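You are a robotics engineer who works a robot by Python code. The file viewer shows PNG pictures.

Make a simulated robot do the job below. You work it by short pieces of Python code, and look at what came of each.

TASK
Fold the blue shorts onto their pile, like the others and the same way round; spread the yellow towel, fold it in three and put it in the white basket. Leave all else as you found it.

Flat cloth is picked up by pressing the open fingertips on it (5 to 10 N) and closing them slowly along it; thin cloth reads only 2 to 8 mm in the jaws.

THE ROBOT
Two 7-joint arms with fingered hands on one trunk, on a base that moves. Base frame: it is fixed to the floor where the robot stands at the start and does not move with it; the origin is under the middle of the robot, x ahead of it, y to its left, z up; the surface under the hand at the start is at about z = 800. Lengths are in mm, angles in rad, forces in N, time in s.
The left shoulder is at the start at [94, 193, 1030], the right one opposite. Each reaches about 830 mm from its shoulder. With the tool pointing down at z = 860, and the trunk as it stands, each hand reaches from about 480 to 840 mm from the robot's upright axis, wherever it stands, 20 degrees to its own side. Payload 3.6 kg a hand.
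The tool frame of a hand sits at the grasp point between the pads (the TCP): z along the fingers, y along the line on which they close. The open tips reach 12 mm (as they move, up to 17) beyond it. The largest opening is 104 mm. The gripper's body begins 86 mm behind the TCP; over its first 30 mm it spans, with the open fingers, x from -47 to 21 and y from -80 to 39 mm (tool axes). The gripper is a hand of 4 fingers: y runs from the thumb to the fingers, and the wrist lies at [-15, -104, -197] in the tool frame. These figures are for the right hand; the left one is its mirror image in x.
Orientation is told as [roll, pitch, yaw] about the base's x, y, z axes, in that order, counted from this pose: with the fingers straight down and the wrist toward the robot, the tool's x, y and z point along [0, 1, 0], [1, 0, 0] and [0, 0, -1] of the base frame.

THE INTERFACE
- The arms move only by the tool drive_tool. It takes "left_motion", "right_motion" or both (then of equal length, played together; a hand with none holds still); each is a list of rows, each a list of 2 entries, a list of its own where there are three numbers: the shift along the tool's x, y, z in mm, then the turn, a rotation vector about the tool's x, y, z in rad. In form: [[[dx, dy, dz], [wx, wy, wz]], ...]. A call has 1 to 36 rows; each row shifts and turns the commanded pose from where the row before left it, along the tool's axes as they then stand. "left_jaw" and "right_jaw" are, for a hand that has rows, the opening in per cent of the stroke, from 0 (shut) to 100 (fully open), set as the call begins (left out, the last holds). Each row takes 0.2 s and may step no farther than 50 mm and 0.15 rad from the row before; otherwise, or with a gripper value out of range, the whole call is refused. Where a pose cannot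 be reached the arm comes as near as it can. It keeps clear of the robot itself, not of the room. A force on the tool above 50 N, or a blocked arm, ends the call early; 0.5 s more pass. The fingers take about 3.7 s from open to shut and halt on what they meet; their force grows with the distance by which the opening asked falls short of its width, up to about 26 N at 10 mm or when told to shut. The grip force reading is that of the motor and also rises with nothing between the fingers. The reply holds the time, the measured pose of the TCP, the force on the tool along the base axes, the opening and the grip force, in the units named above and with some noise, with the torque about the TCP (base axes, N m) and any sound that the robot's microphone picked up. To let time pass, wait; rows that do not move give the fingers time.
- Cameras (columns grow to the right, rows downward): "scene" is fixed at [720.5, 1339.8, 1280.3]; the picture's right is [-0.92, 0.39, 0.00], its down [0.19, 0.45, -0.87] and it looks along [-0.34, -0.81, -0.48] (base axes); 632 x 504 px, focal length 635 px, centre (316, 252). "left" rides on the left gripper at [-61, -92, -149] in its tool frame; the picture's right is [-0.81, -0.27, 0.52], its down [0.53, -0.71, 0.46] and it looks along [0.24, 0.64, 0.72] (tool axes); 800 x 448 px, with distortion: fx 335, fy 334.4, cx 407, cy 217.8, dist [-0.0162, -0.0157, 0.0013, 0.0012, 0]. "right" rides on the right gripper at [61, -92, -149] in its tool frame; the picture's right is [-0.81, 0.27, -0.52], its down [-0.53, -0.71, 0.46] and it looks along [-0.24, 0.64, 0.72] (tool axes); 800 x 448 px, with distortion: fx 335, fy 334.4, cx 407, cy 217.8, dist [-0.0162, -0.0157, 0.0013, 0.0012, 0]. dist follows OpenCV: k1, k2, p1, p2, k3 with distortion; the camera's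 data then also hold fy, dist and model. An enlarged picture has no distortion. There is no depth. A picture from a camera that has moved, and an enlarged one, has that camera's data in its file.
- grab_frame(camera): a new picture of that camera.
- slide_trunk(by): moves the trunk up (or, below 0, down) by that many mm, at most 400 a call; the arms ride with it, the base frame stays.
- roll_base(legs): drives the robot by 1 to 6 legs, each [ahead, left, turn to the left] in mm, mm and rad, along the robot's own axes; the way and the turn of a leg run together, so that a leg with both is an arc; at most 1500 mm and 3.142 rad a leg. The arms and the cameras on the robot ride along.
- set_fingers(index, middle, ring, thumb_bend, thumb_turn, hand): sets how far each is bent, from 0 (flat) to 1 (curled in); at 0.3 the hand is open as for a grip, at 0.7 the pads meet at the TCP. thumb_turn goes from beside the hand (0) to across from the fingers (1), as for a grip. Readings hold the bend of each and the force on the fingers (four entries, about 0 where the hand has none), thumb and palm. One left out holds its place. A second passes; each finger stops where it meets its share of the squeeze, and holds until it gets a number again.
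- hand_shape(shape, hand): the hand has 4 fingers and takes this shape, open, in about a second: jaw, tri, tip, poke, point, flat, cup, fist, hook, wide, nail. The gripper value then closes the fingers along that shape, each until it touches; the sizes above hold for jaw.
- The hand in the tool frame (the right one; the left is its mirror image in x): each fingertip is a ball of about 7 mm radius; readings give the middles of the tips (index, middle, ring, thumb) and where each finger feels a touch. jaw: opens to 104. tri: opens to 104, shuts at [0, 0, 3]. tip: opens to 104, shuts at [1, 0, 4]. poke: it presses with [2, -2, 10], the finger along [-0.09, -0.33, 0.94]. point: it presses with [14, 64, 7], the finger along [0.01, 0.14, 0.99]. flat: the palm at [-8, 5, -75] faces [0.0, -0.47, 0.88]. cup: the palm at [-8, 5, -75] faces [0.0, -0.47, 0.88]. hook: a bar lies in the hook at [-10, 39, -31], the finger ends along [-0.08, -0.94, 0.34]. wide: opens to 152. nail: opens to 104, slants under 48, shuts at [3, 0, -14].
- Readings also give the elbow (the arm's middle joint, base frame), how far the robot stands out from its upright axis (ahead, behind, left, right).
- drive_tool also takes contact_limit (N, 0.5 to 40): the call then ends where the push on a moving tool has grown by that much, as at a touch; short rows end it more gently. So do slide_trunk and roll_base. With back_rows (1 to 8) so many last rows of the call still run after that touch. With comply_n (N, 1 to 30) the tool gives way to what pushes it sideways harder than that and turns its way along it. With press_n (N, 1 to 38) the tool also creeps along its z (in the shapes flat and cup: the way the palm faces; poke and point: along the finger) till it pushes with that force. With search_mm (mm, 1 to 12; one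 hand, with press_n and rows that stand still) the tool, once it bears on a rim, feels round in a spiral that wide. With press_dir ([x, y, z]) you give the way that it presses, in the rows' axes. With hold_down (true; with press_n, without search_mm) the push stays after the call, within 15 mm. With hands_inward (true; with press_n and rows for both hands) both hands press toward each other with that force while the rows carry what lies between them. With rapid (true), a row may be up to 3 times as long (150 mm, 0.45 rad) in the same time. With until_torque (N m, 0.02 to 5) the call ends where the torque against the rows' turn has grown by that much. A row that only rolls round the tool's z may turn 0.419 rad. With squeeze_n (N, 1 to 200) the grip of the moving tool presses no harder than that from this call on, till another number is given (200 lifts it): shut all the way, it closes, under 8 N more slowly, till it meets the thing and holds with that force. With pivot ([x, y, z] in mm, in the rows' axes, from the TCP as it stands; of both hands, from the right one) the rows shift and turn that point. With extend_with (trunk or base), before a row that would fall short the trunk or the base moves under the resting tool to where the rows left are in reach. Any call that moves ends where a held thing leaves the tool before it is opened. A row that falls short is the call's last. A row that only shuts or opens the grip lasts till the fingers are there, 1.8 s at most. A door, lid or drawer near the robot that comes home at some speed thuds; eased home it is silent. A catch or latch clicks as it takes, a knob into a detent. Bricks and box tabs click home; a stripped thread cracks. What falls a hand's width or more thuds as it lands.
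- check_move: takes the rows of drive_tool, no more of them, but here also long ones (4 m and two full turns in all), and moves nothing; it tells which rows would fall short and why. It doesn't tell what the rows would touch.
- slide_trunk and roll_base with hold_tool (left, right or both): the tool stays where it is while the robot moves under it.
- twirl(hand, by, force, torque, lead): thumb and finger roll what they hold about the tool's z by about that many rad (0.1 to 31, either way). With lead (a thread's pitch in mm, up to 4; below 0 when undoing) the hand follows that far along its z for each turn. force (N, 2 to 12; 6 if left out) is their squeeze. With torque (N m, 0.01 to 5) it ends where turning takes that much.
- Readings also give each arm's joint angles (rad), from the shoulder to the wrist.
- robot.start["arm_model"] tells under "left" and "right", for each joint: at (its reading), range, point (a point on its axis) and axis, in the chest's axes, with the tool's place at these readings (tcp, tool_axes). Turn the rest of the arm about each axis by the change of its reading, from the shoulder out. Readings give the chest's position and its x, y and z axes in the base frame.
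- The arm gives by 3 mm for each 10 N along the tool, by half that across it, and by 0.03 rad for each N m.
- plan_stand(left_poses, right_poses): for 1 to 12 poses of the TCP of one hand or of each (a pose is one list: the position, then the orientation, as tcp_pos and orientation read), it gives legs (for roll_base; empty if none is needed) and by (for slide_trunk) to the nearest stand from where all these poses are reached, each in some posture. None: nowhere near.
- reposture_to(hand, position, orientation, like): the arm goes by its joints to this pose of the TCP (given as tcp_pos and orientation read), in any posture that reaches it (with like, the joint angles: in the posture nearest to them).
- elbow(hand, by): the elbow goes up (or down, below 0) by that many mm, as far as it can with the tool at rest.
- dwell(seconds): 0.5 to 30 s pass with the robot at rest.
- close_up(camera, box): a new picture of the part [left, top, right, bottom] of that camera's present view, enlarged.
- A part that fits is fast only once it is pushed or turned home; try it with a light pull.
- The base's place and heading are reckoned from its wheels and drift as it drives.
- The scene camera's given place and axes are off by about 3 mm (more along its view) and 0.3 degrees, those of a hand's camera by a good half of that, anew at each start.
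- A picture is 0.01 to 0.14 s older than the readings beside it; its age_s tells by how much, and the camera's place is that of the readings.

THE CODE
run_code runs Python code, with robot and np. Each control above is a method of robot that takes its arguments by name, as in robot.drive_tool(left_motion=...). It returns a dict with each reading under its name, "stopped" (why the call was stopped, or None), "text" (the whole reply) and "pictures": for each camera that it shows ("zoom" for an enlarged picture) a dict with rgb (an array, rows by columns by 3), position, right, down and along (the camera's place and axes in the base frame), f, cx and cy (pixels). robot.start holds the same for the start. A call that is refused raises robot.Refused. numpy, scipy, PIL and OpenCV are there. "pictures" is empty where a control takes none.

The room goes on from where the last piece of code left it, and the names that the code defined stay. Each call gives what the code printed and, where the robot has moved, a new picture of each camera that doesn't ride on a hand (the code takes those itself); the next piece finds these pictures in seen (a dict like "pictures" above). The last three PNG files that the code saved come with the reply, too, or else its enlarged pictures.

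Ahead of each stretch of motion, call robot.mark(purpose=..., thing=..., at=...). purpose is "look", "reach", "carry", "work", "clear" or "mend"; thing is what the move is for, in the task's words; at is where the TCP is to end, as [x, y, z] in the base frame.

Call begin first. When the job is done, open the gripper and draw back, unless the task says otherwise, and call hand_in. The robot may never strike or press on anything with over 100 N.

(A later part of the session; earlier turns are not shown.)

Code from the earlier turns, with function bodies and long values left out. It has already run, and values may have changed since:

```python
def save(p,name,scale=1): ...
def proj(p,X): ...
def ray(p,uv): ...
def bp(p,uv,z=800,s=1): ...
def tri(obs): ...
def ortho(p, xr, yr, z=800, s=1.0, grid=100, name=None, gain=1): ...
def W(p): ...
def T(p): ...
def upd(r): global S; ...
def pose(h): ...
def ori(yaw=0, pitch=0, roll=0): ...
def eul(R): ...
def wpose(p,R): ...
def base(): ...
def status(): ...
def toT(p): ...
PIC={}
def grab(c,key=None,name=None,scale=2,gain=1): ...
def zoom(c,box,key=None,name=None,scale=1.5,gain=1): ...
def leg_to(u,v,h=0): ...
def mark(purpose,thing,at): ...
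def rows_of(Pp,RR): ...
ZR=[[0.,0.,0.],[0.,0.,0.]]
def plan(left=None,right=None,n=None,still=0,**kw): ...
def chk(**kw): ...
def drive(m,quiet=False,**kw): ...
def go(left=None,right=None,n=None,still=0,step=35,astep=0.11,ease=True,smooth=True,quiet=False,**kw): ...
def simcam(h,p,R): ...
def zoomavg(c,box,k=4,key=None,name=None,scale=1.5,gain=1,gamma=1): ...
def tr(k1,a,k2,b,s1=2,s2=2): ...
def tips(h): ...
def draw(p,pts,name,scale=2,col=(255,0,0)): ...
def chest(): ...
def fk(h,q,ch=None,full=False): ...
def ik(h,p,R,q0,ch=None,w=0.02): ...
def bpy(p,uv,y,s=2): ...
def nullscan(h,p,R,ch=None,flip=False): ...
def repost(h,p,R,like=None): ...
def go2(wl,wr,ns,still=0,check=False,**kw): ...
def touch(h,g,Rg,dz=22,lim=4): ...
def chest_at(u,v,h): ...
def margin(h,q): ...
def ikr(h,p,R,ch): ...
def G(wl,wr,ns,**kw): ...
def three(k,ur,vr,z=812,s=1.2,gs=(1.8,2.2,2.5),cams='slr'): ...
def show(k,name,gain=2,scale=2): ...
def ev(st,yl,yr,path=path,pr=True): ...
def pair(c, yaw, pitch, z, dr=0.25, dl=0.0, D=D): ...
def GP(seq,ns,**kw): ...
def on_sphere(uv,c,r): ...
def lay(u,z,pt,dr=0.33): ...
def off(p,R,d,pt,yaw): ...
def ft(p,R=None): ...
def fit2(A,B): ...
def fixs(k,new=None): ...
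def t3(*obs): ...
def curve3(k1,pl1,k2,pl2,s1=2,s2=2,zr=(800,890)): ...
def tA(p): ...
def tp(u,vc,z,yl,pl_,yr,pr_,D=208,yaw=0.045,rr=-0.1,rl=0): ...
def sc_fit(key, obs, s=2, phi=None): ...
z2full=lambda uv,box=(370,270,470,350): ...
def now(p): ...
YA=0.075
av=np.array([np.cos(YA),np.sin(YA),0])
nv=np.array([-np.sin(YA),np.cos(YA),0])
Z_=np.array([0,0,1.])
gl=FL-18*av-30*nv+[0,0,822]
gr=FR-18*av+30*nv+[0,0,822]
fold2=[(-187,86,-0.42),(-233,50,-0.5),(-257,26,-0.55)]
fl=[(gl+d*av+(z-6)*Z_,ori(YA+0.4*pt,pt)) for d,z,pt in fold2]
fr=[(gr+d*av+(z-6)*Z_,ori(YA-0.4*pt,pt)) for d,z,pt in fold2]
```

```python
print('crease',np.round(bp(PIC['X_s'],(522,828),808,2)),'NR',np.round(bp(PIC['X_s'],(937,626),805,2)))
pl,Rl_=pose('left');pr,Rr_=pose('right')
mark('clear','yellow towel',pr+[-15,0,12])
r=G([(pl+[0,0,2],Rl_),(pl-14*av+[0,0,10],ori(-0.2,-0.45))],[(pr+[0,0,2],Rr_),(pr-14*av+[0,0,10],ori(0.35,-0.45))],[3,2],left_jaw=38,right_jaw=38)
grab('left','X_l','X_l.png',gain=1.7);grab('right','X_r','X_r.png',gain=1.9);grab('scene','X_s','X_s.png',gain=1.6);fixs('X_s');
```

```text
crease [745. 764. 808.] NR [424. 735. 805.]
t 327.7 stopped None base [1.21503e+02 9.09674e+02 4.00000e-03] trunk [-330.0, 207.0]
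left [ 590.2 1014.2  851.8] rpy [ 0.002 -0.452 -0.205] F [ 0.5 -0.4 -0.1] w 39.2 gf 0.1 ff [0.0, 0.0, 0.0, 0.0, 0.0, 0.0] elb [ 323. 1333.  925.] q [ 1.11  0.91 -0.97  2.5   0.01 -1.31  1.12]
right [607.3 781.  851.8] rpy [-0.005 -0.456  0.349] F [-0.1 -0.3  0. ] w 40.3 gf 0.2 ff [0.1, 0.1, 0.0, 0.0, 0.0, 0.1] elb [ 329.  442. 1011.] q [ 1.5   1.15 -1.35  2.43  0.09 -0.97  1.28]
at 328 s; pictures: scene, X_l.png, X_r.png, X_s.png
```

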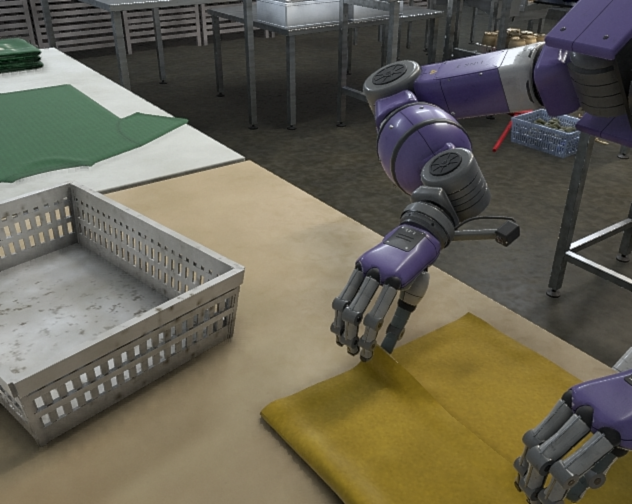

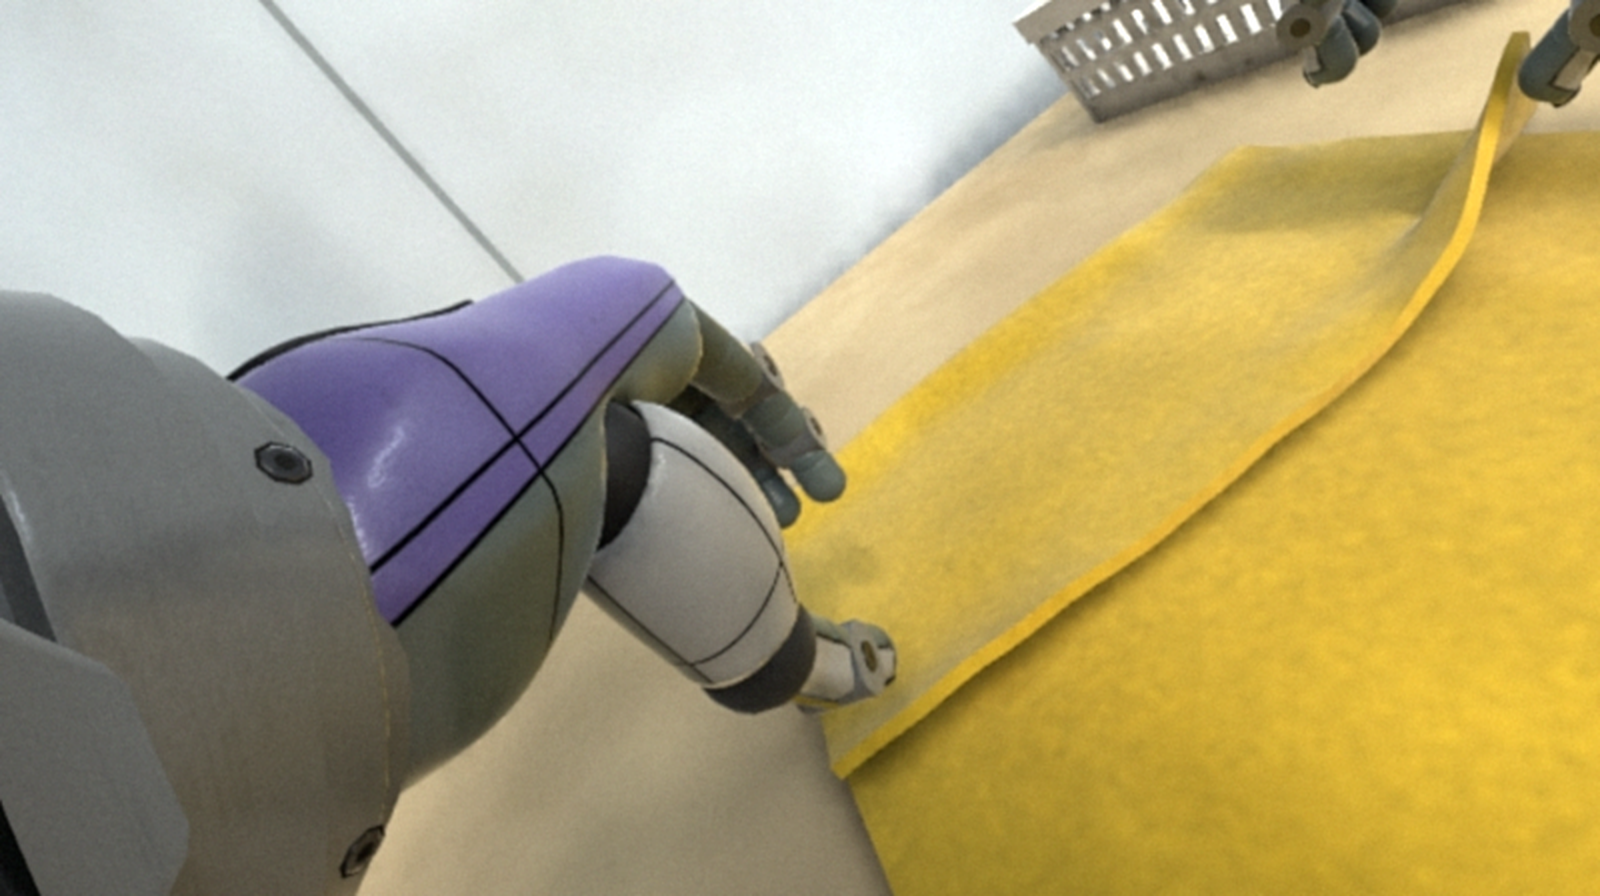

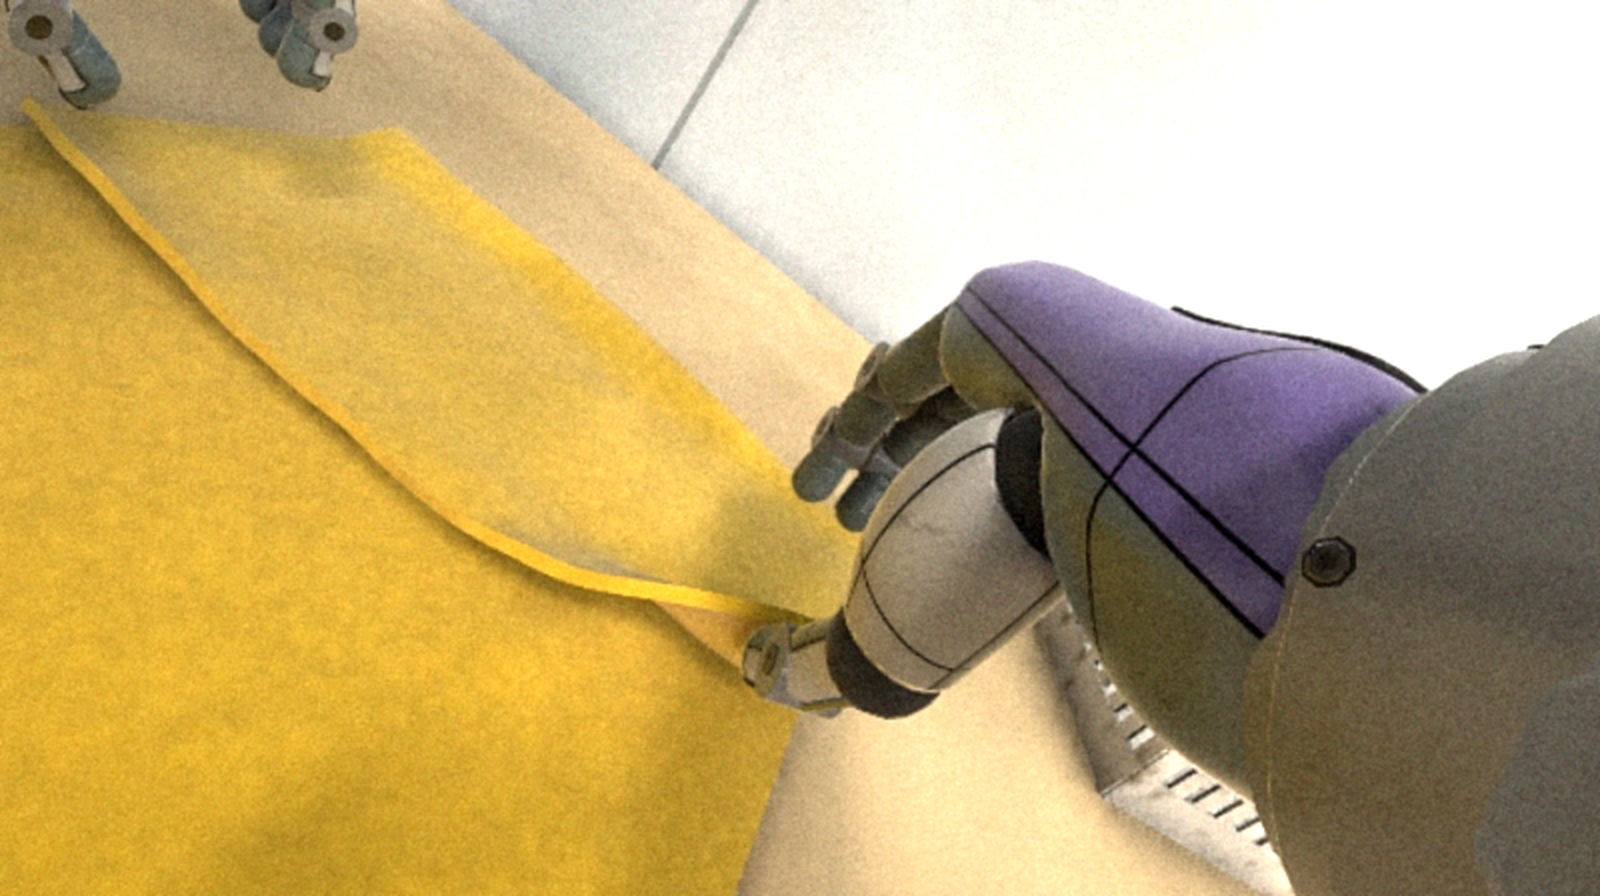

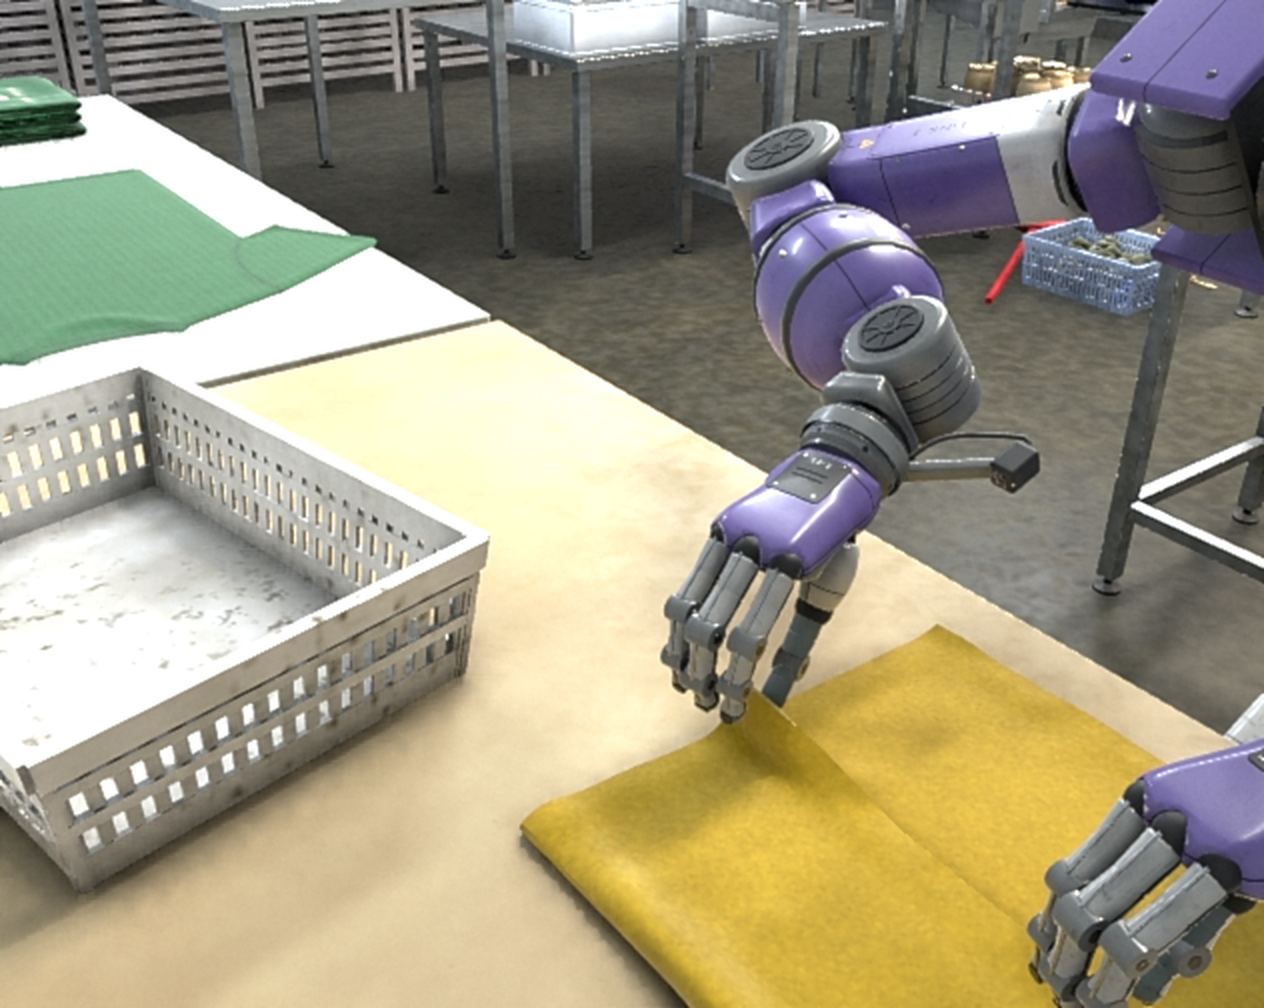

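```python
mark('reach','yellow towel',[460,760,852])
upd(robot.roll_base(legs=[leg_to(-30,850,0.075)]));status()
grab('left','Y_l','Y_l.png',gain=1.7);grab('right','Y_r','Y_r.png',gain=1.9);grab('scene','Y_s','Y_s.png',gain=1.6);
```

```text
t 329.4 stopped None base [-2.5753e+01  8.5346e+02  7.8000e-02] trunk [-329.0, 208.0]
left [431.8 991.5 851.9] rpy [ 0.002 -0.452 -0.128] F [ 0.4 -0.5  0.1] w 39.2 gf 0.0 ff [0.1, 0.0, 0.1, 0.0, 0.0, 0.1] elb [ 142. 1289.  925.] q [ 1.11  0.91 -0.97  2.5   0.01 -1.31  1.12]
right [466.6 760.9 851.2] rpy [-0.004 -0.452  0.422] F [-0.3 -0.6 -0.1] w 40.3 gf 0.0 ff [0.0, 0.0, 0.0, 0.0, 0.0, 0.0] elb [ 215.  401. 1011.] q [ 1.5   1.15 -1.35  2.42  0.1  -0.97  1.28]
at 329 s; pictures: scene, Y_l.png, Y_r.png, Y_s.png
```

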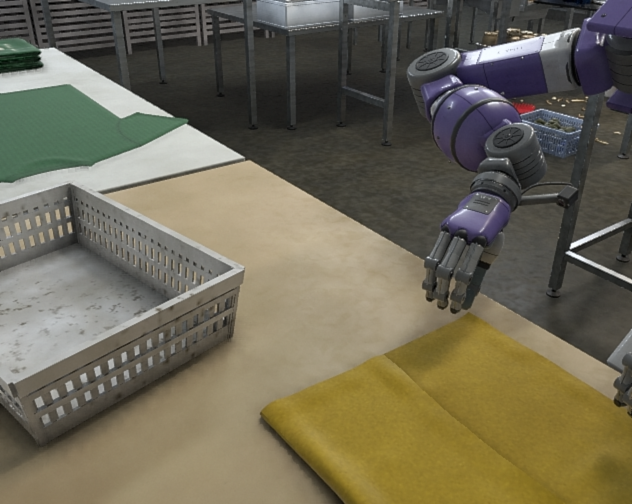

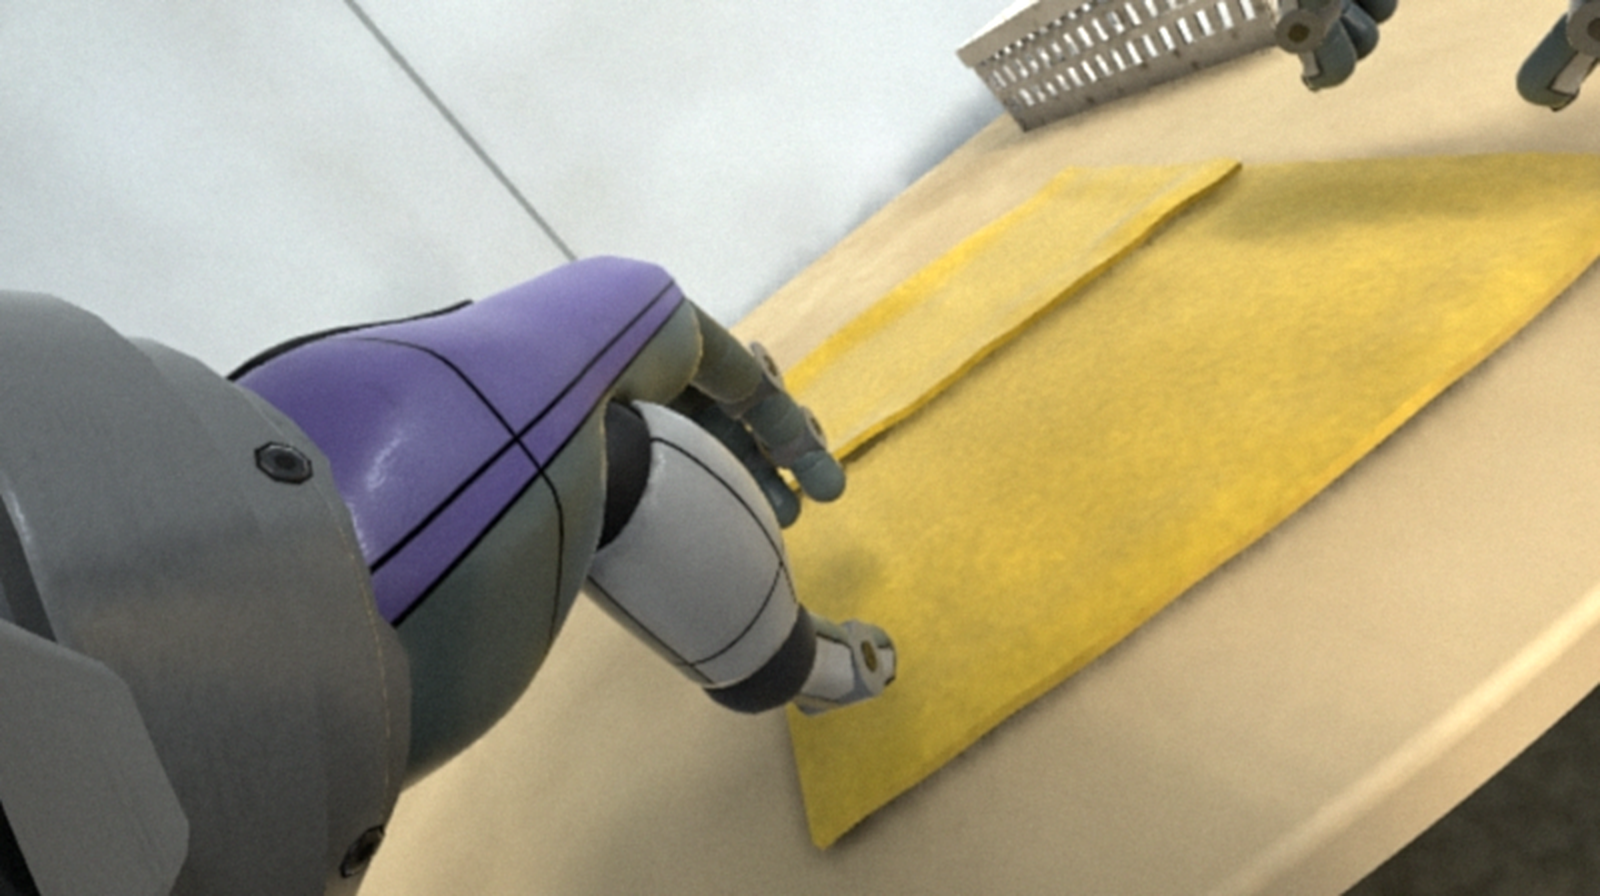

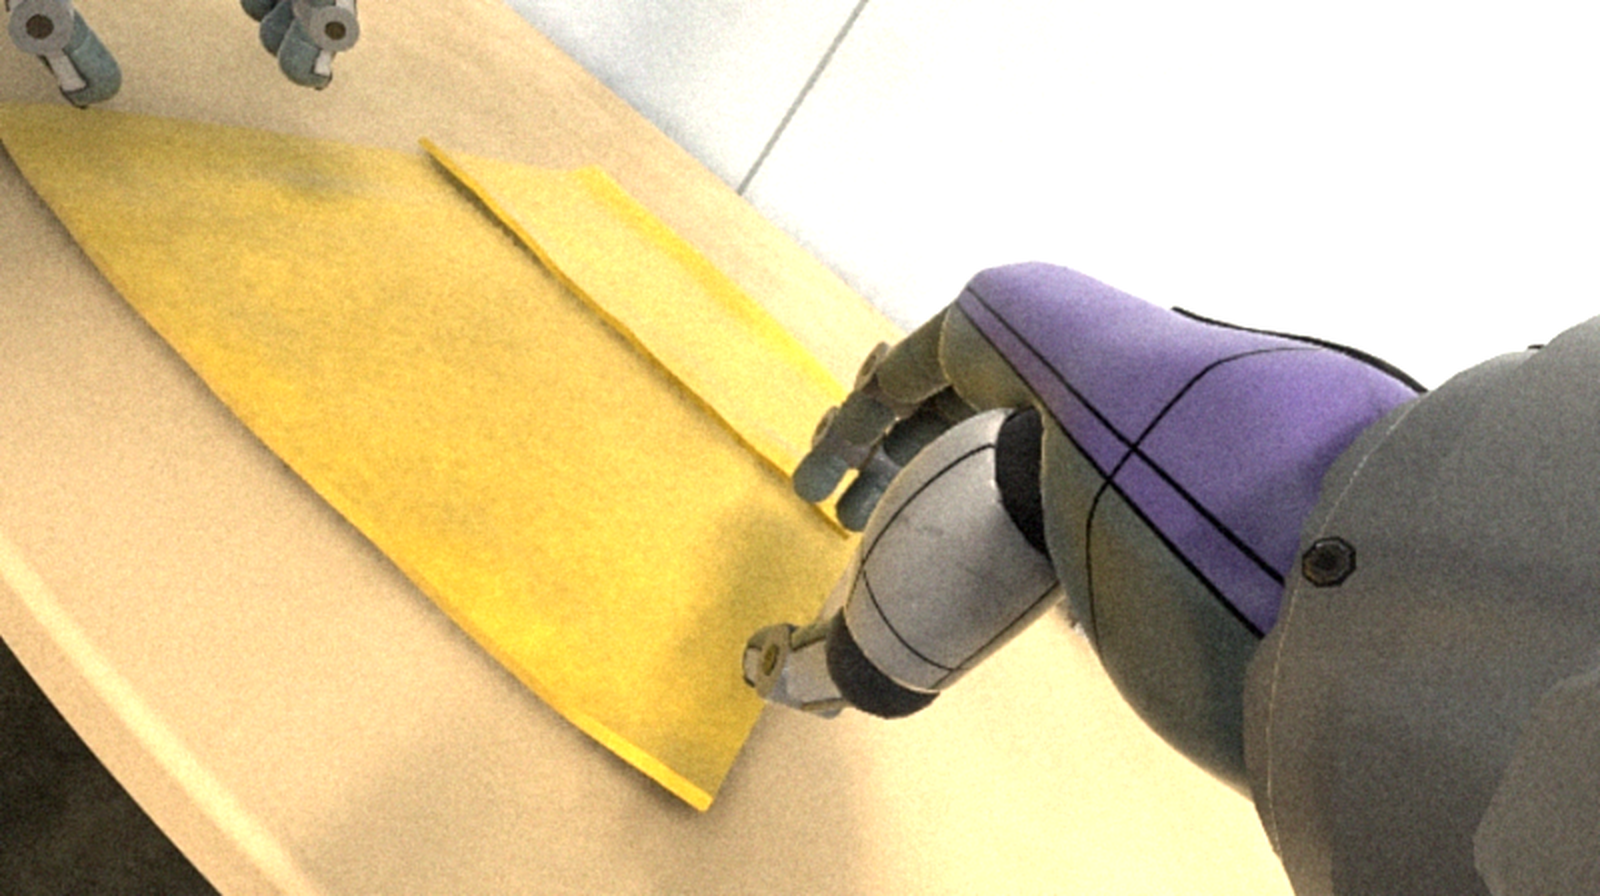

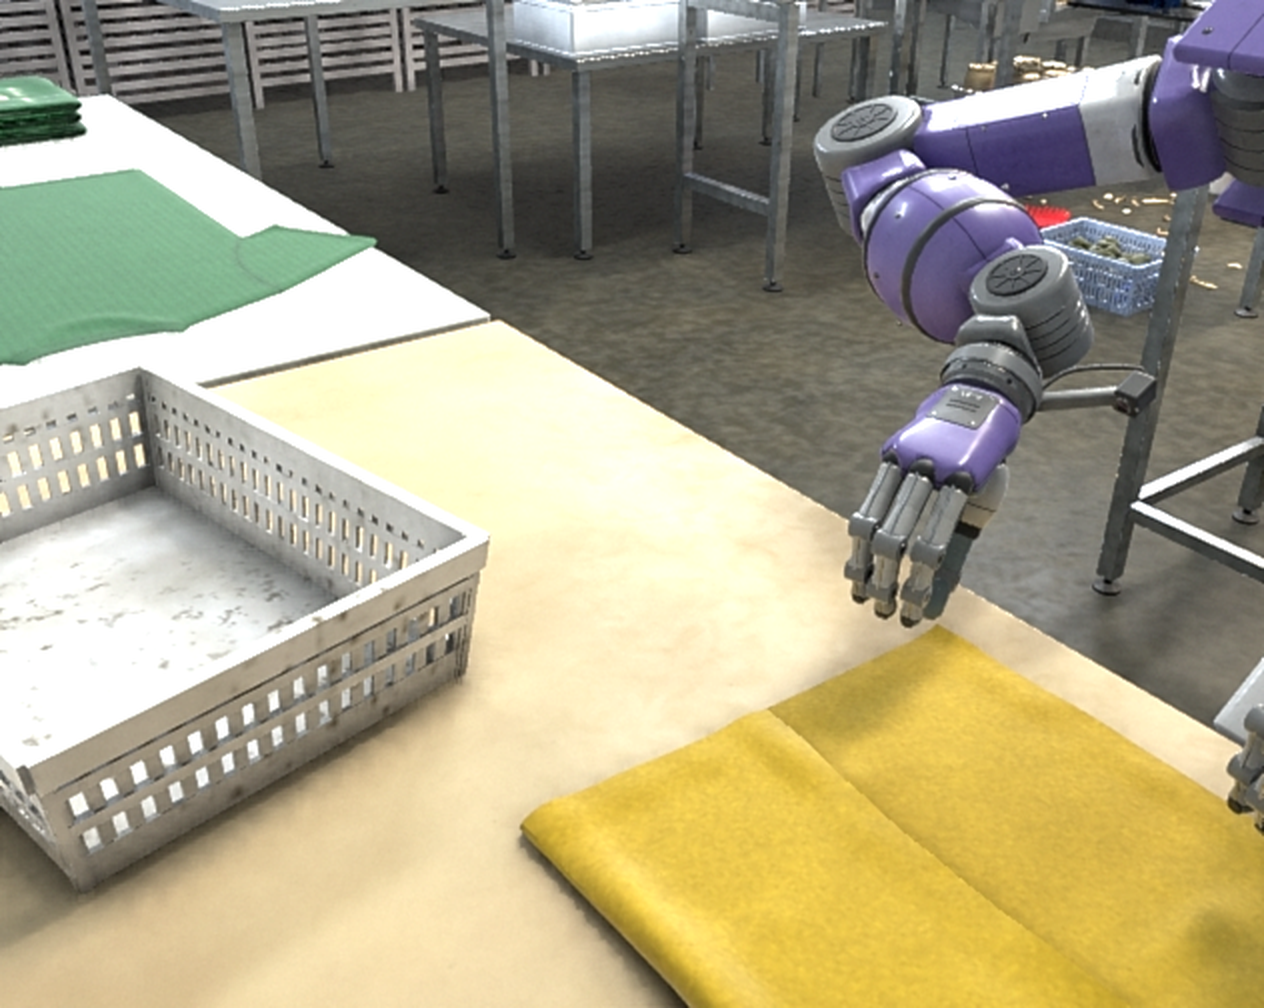

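```python
status()
grab('left','Z_l','zl.png',gain=1.7)
grab('right','Z_r','zr.png',gain=1.9)
grab('scene','Z_s','zs.png',gain=1.6)
```

```text
t 329.4 stopped None base [-2.5753e+01  8.5346e+02  7.8000e-02] trunk [-329.0, 208.0]
left [431.8 991.5 851.9] rpy [ 0.002 -0.452 -0.128] F [ 0.4 -0.5  0.1] w 39.2 gf 0.0 ff [0.1, 0.0, 0.1, 0.0, 0.0, 0.1] elb [ 142. 1289.  925.] q [ 1.11  0.91 -0.97  2.5   0.01 -1.31  1.12]
right [466.6 760.9 851.2] rpy [-0.004 -0.452  0.422] F [-0.3 -0.6 -0.1] w 40.3 gf 0.0 ff [0.0, 0.0, 0.0, 0.0, 0.0, 0.0] elb [ 215.  401. 1011.] q [ 1.5   1.15 -1.35  2.42  0.1  -0.97  1.28]
at 329 s; pictures: zl.png, zr.png, zs.png
```

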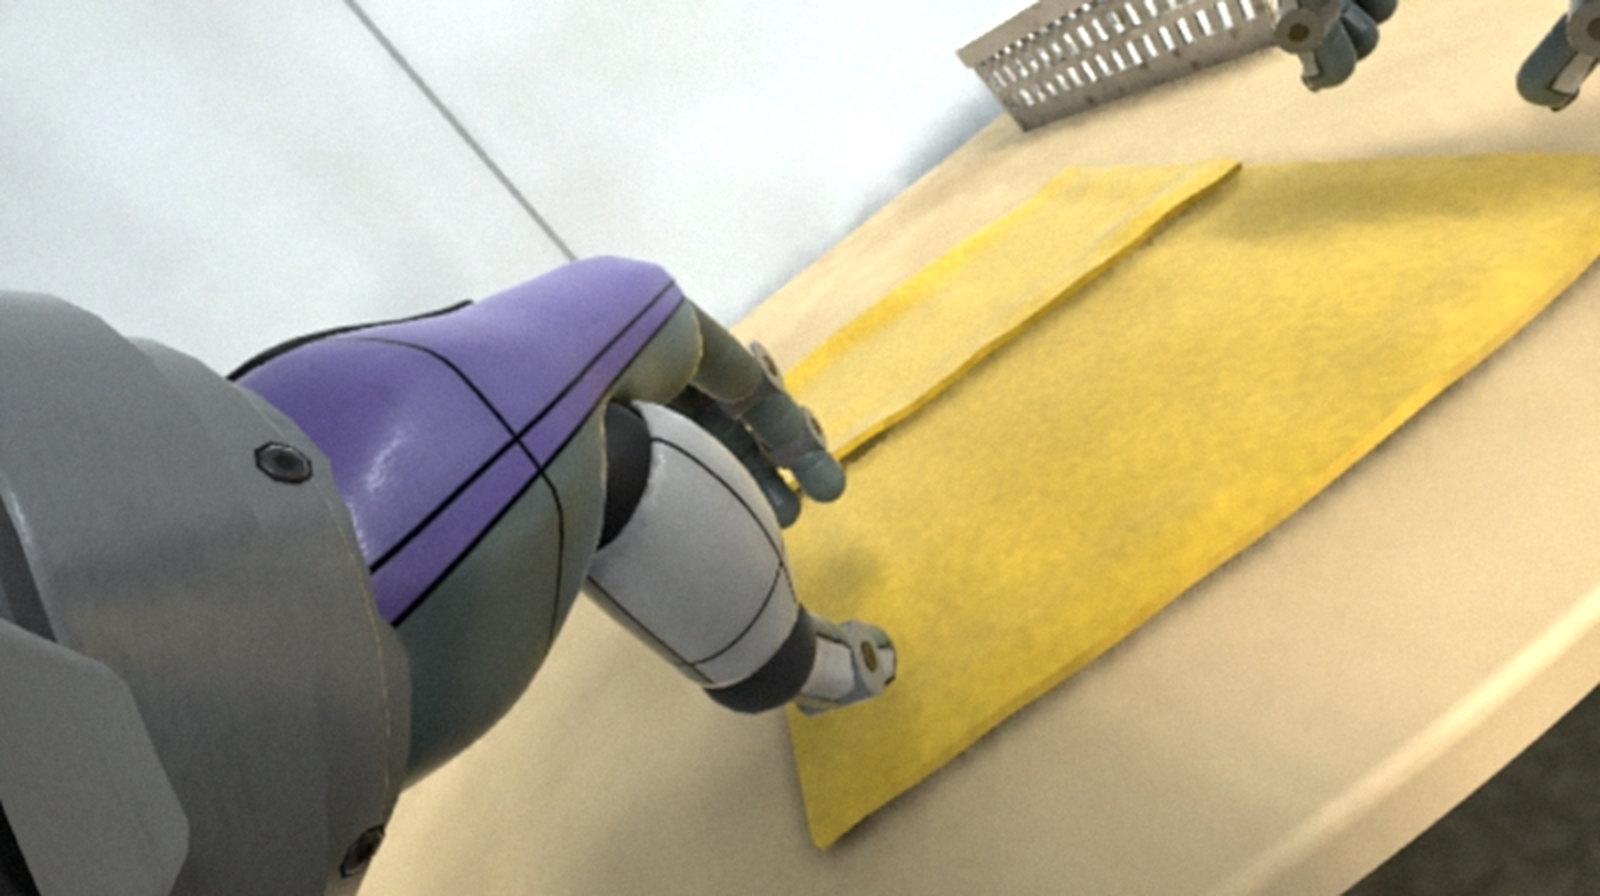

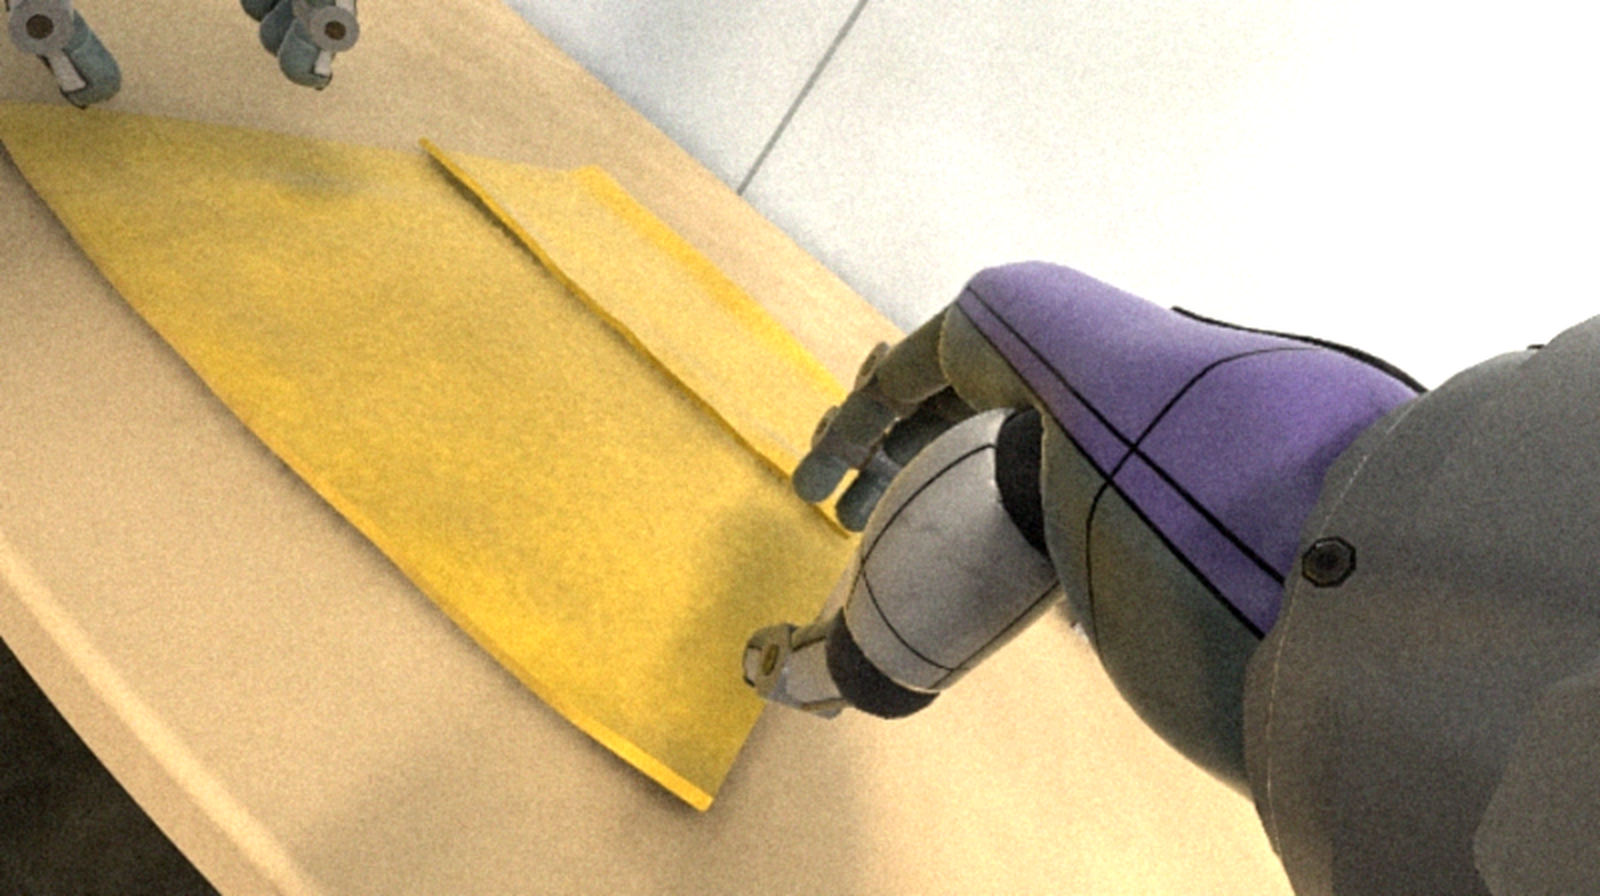

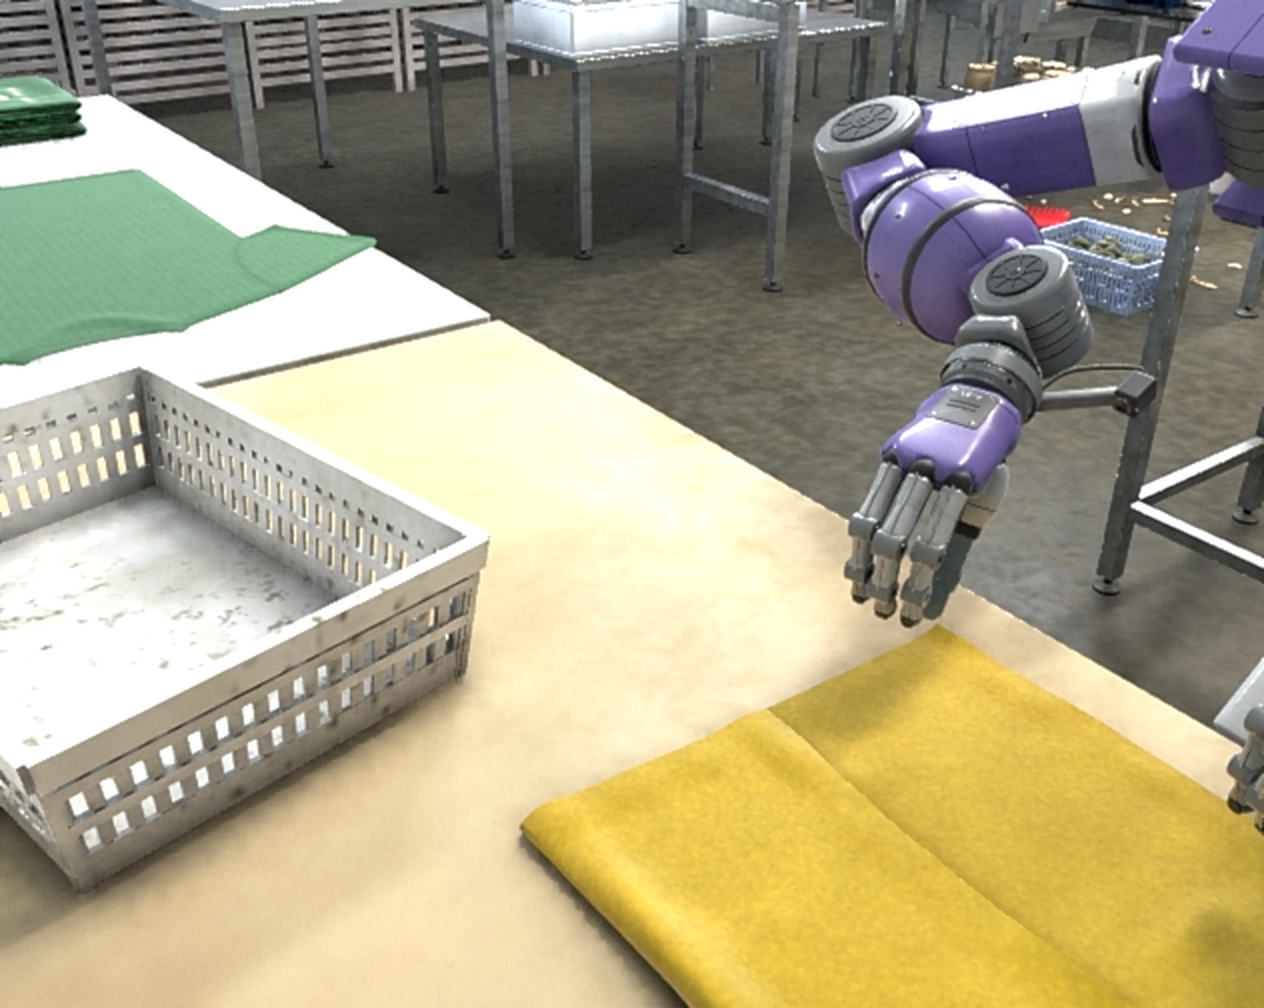

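```python
NL=bp(PIC['Z_l'],(822,848),803,2);NR=bp(PIC['Z_r'],(708,808),803,2)
print('NL',NL,'NR',NR,np.linalg.norm(NL-NR))
print('flapR',bp(PIC['Z_l'],(1240,166),810,2),'flapL',bp(PIC['Z_r'],(422,141),810,2))
print('creaseR',bp(PIC['Z_l'],(1070,168),818,2),'creaseL',bp(PIC['Z_r'],(595,168),818,2))
print('near edge pts',[np.round(bp(PIC['Z_l'],q,802,2)) for q in [(1000,722),(1200,590),(1400,432),(1560,295)]])
print('near edge pts',[np.round(bp(PIC['Z_r'],q,802,2)) for q in [(560,718),(400,570),(200,375),(50,215)]])
print('table edge',[np.round(bp(PIC['Z_l'],q,800,2)) for q in [(1240,885),(1420,735),(1590,595)]],[np.round(bp(PIC['Z_r'],q,800,2)) for q in [(300,880),(150,720),(10,560)]])
fixs('Z_s')
print('scene',[np.round(bp(PIC['Z_s'],q,z,2)) for q,z in [((940,626),805),((768,711),810),((521,828),810),((690,1005),810)]])
print(av,nv)
for h in ('left','right'): print(np.round(tips(h)))
```

```text
NL [ 398.10964738 1032.96945981  803.        ] NR [430.2858793  736.58190579 803.        ] 298.128985640109
flapR [577.95521056 758.72359306 810.        ] flapL [ 576.58263736 1056.17189844  810.        ]
creaseR [710.1475568  772.75785071 818.        ] creaseL [ 716.11488148 1061.63075958  818.        ]
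near edge pts [array([403., 976., 802.]), array([404., 916., 802.]), array([410., 852., 802.]), array([416., 796., 802.])]
near edge pts [array([418., 778., 802.]), array([413., 831., 802.]), array([407., 906., 802.]), array([400., 976., 802.])]
table edge [array([347., 950., 800.]), array([352., 908., 800.]), array([355., 867., 800.])] [array([361., 785., 800.]), array([358., 824., 800.]), array([353., 865., 800.])]
scene [array([423., 736., 805.]), array([577., 754., 810.]), array([746., 766., 810.]), array([733., 905., 810.])]
[0.99718882 0.07492971 0.        ] [-0.07492971  0.99718882  0.        ]
[[ 456.  982.  861.]
 [ 459.  999.  860.]
 [ 459. 1016.  863.]
 [ 409.  995.  836.]]
[[488. 777. 859.]
 [494. 761. 860.]
 [500. 746. 863.]
 [444. 751. 836.]]
at 329 s; pictures: none, as the robot has not moved
```

```python
NL=np.array([399,1033,0.]);NR=np.array([426,736,0.])
gl=NL+18*av-30*nv;gr=NR+18*av+30*nv
print(gl,gr)
am=robot.start['arm_model']
print([j['range'] for j in am['left']['joints']] if 'joints' in am['left'] else am['left'])
for yl,yr in [(-0.13,0.42),(-0.05,0.3),(0.0,0.2),(0.075,0.075)]:
    print(yl,yr,go2([(gl+[0,0,822],ori(yl,0,0)),(gl+[0,0,812],ori(yl,0,0))],[(gr+[0,0,822],ori(yr,0,0)),(gr+[0,0,812],ori(yr,0,0))],[5,1],check=True))
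```

```text
[ 419.19728994 1004.43307019    0.        ] [441.70150751 767.26439927   0.        ]
{'at': [2.02737, 2.17328, -0.76637, 2.18794, 1.96838, -1.38405, 0.16057], 'range': [[-1.15192, 2.96706], [-0.40143, 2.56563], [-2.56563, 2.56563], [0.03491, 2.51327], [-2.86234, 2.86234], [-2.00713, 2.00713], [-3.00197, 3.00197]], 'point': [[20.0, 124.6, 0.0], [20.0, 192.6, 0.0], [-27.6, 269.7, -23.4], [-133.0, 461.1, -51.7], [-100.0, 472.9, 38.3], [-11.2, 442.3, 210.2], [41.6, 442.3, 194.5]], 'axis': [[0.0, -1.0, 0.0], [-0.4408, 0.0, 0.8976], [0.5087, -0.8239, 0.2498], [0.8385, 0.4083, -0.3609], [-0.4537, 0.1563, -0.8773], [-0.0463, -0.9873, -0.1519], [-0.9587, 0.0012, 0.2843]], 'slides': [False, False, False, False, False, False, False], 'tcp': [190.1, 427.0, 113.7], 'tool_axes': [[0.0009, 1.0, -0.0014], [0.804, 0.0001, 0.5946], [0.5946, -0.0016, -0.804]]}
11 0.11 every row is in reach
left fingertips at the last pose, as now bent (base frame): [[221.0, 1068.0, 808.0], [219.0, 1085.0, 808.0], [218.0, 1102.0, 812.0], [165.0, 1069.0, 809.0]]
right fingertips at the last pose, as now bent (base frame): [[284.0, 865.0, 808.0], [294.0, 852.0, 808.0], [305.0, 838.0, 812.0], [244.0, 828.0, 809.0]]
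-0.13 0.42 True
11 0.11 every row is in reach
left fingertips at the last pose, as now bent (base frame): [[221.0, 1070.0, 808.0], [218.0, 1087.0, 808.0], [215.0, 1103.0, 812.0], [166.0, 1067.0, 809.0]]
right fingertips at the last pose, as now bent (base frame): [[287.0, 863.0, 808.0], [295.0, 848.0, 808.0], [304.0, 834.0, 812.0], [242.0, 831.0, 809.0]]
-0.05 0.3 True
11 0.12 every row is in reach
left fingertips at the last pose, as now bent (base frame): [[221.0, 1071.0, 808.0], [217.0, 1088.0, 808.0], [214.0, 1105.0, 812.0], [166.0, 1065.0, 809.0]]
right fingertips at the last pose, as now bent (base frame): [[289.0, 861.0, 808.0], [295.0, 845.0, 808.0], [302.0, 830.0, 812.0], [241.0, 833.0, 809.0]]
0.0 0.2 True
11 0.14 every row is in reach
left fingertips at the last pose, as now bent (base frame): [[221.0, 1073.0, 808.0], [216.0, 1090.0, 808.0], [211.0, 1106.0, 812.0], [166.0, 1063.0, 809.0]]
right fingertips at the last pose, as now bent (base frame): [[290.0, 858.0, 808.0], [295.0, 842.0, 808.0], [300.0, 825.0, 812.0], [239.0, 836.0, 809.0]]
0.075 0.075 True
at 329 s; pictures: scene
```

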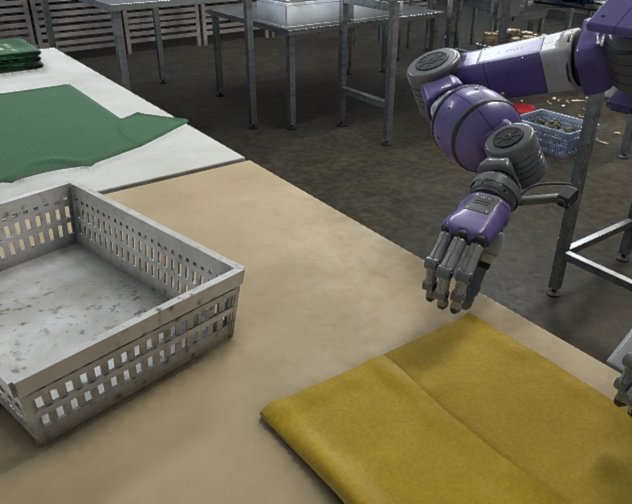

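```python
Rl=ori(-0.02,0,0);Rr=ori(0.24,0,0)
mark('reach','yellow towel',gr+[0,0,814])
G([(gl+[0,0,822],Rl)],[(gr+[0,0,822],Rr)],[6])
go(left=[(gl+[0,0,806],Rl)],right=[(gr+[0,0,806],Rr)],step=4,contact_limit=4,ease=False)
```

```text
t 331.8 stopped None base [-2.62080e+01  8.53253e+02  7.80000e-02] trunk [-329.0, 208.0]
left [ 418.6 1004.5  822.3] rpy [-0.003  0.    -0.02 ] F [ 0.4 -0.1 -0.1] w 39.2 gf 0.1 ff [0.0, 0.1, 0.0, 0.0, 0.0, 0.0] elb [ 187. 1266.  928.] q [ 1.27  0.79 -0.9   2.34  0.54 -1.63  1.04]
right [442.1 767.2 821.9] rpy [0.003 0.002 0.242] F [ 0.2 -0.   0.1] w 40.3 gf 0.0 ff [0.0, 0.0, 0.0, 0.1, 0.0, 0.0] elb [ 274.  447. 1005.] q [ 1.65  0.93 -1.32  2.32  0.66 -1.4   1.2 ]
["stopped in row 4 (left hand): the force on the tool changed by as much as was asked; the commanded pose now lies on the row's line, as far along as the tool got"]
t 333.2 stopped stopped in row 4 (left hand): the force on the tool changed by as much as was asked; the commanded pose now lies on the row's line, as far along as the tool got base [-2.62080e+01  8.53253e+02  7.80000e-02] trunk [-328.0, 208.0]
left [ 419.4 1004.   814.8] rpy [-0.003 -0.002 -0.02 ] F [ 0.4 -0.1  1.9] w 39.2 gf 0.1 ff [0.1, 0.0, 0.1, 0.1, 0.0, 0.1] elb [ 186. 1268.  928.] q [ 1.27  0.8  -0.92  2.33  0.52 -1.61  1.05]
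right [442.3 767.2 814.7] rpy [ 0.004 -0.002  0.242] F [ 0.2 -0.4  2.1] w 38.9 gf 0.1 ff [0.1, 0.0, 0.0, 0.1, 0.0, 0.0] elb [ 274.  447. 1005.] q [ 1.66  0.93 -1.36  2.31  0.64 -1.38  1.22]
at 333 s; pictures: scene
```

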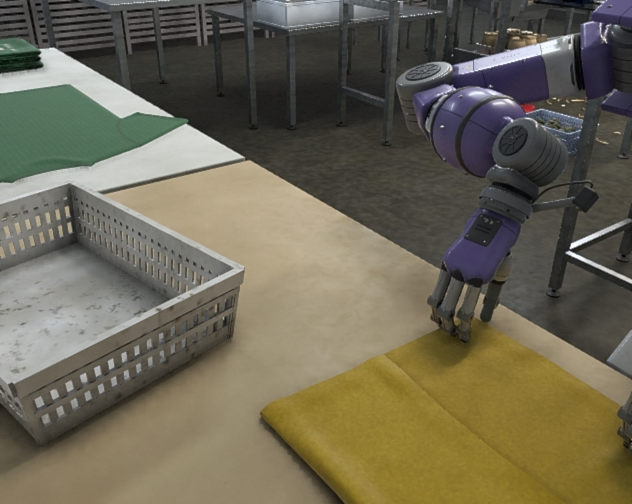

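```python
grab('left','A2_l','a2l.png',gain=1.7)
drive({'left_motion':[ZR]*4,'right_motion':[ZR]*4},left_jaw=0,right_jaw=0,press_n=5)
grab('left','B2_l','zl.png',gain=1.7)
grab('right','B2_r','zr.png',gain=1.9)
grab('scene','B2_s','zs.png',gain=1.6)
```

```text
t 336.2 stopped None base [-2.63060e+01  8.53275e+02  7.80000e-02] trunk [-328.0, 208.0]
left [ 419.5 1004.2  814.9] rpy [-0.003  0.002 -0.02 ] F [-0.2 -1.5  4.6] w 0.0 gf 25.9 ff [0.0, 0.1, 0.0, 0.0, 0.0, 0.0] elb [ 187. 1266.  928.] q [ 1.27  0.79 -0.92  2.33  0.52 -1.61  1.04]
right [442.3 768.2 814.7] rpy [0.    0.    0.244] F [-0.8  1.7  6.2] w 0.0 gf 26.4 ff [0.0, 0.0, 0.0, 0.0, 0.1, 0.0] elb [ 275.  447. 1004.] q [ 1.66  0.92 -1.36  2.31  0.64 -1.39  1.22]
at 336 s; pictures: scene, zl.png, zr.png, zs.png
```

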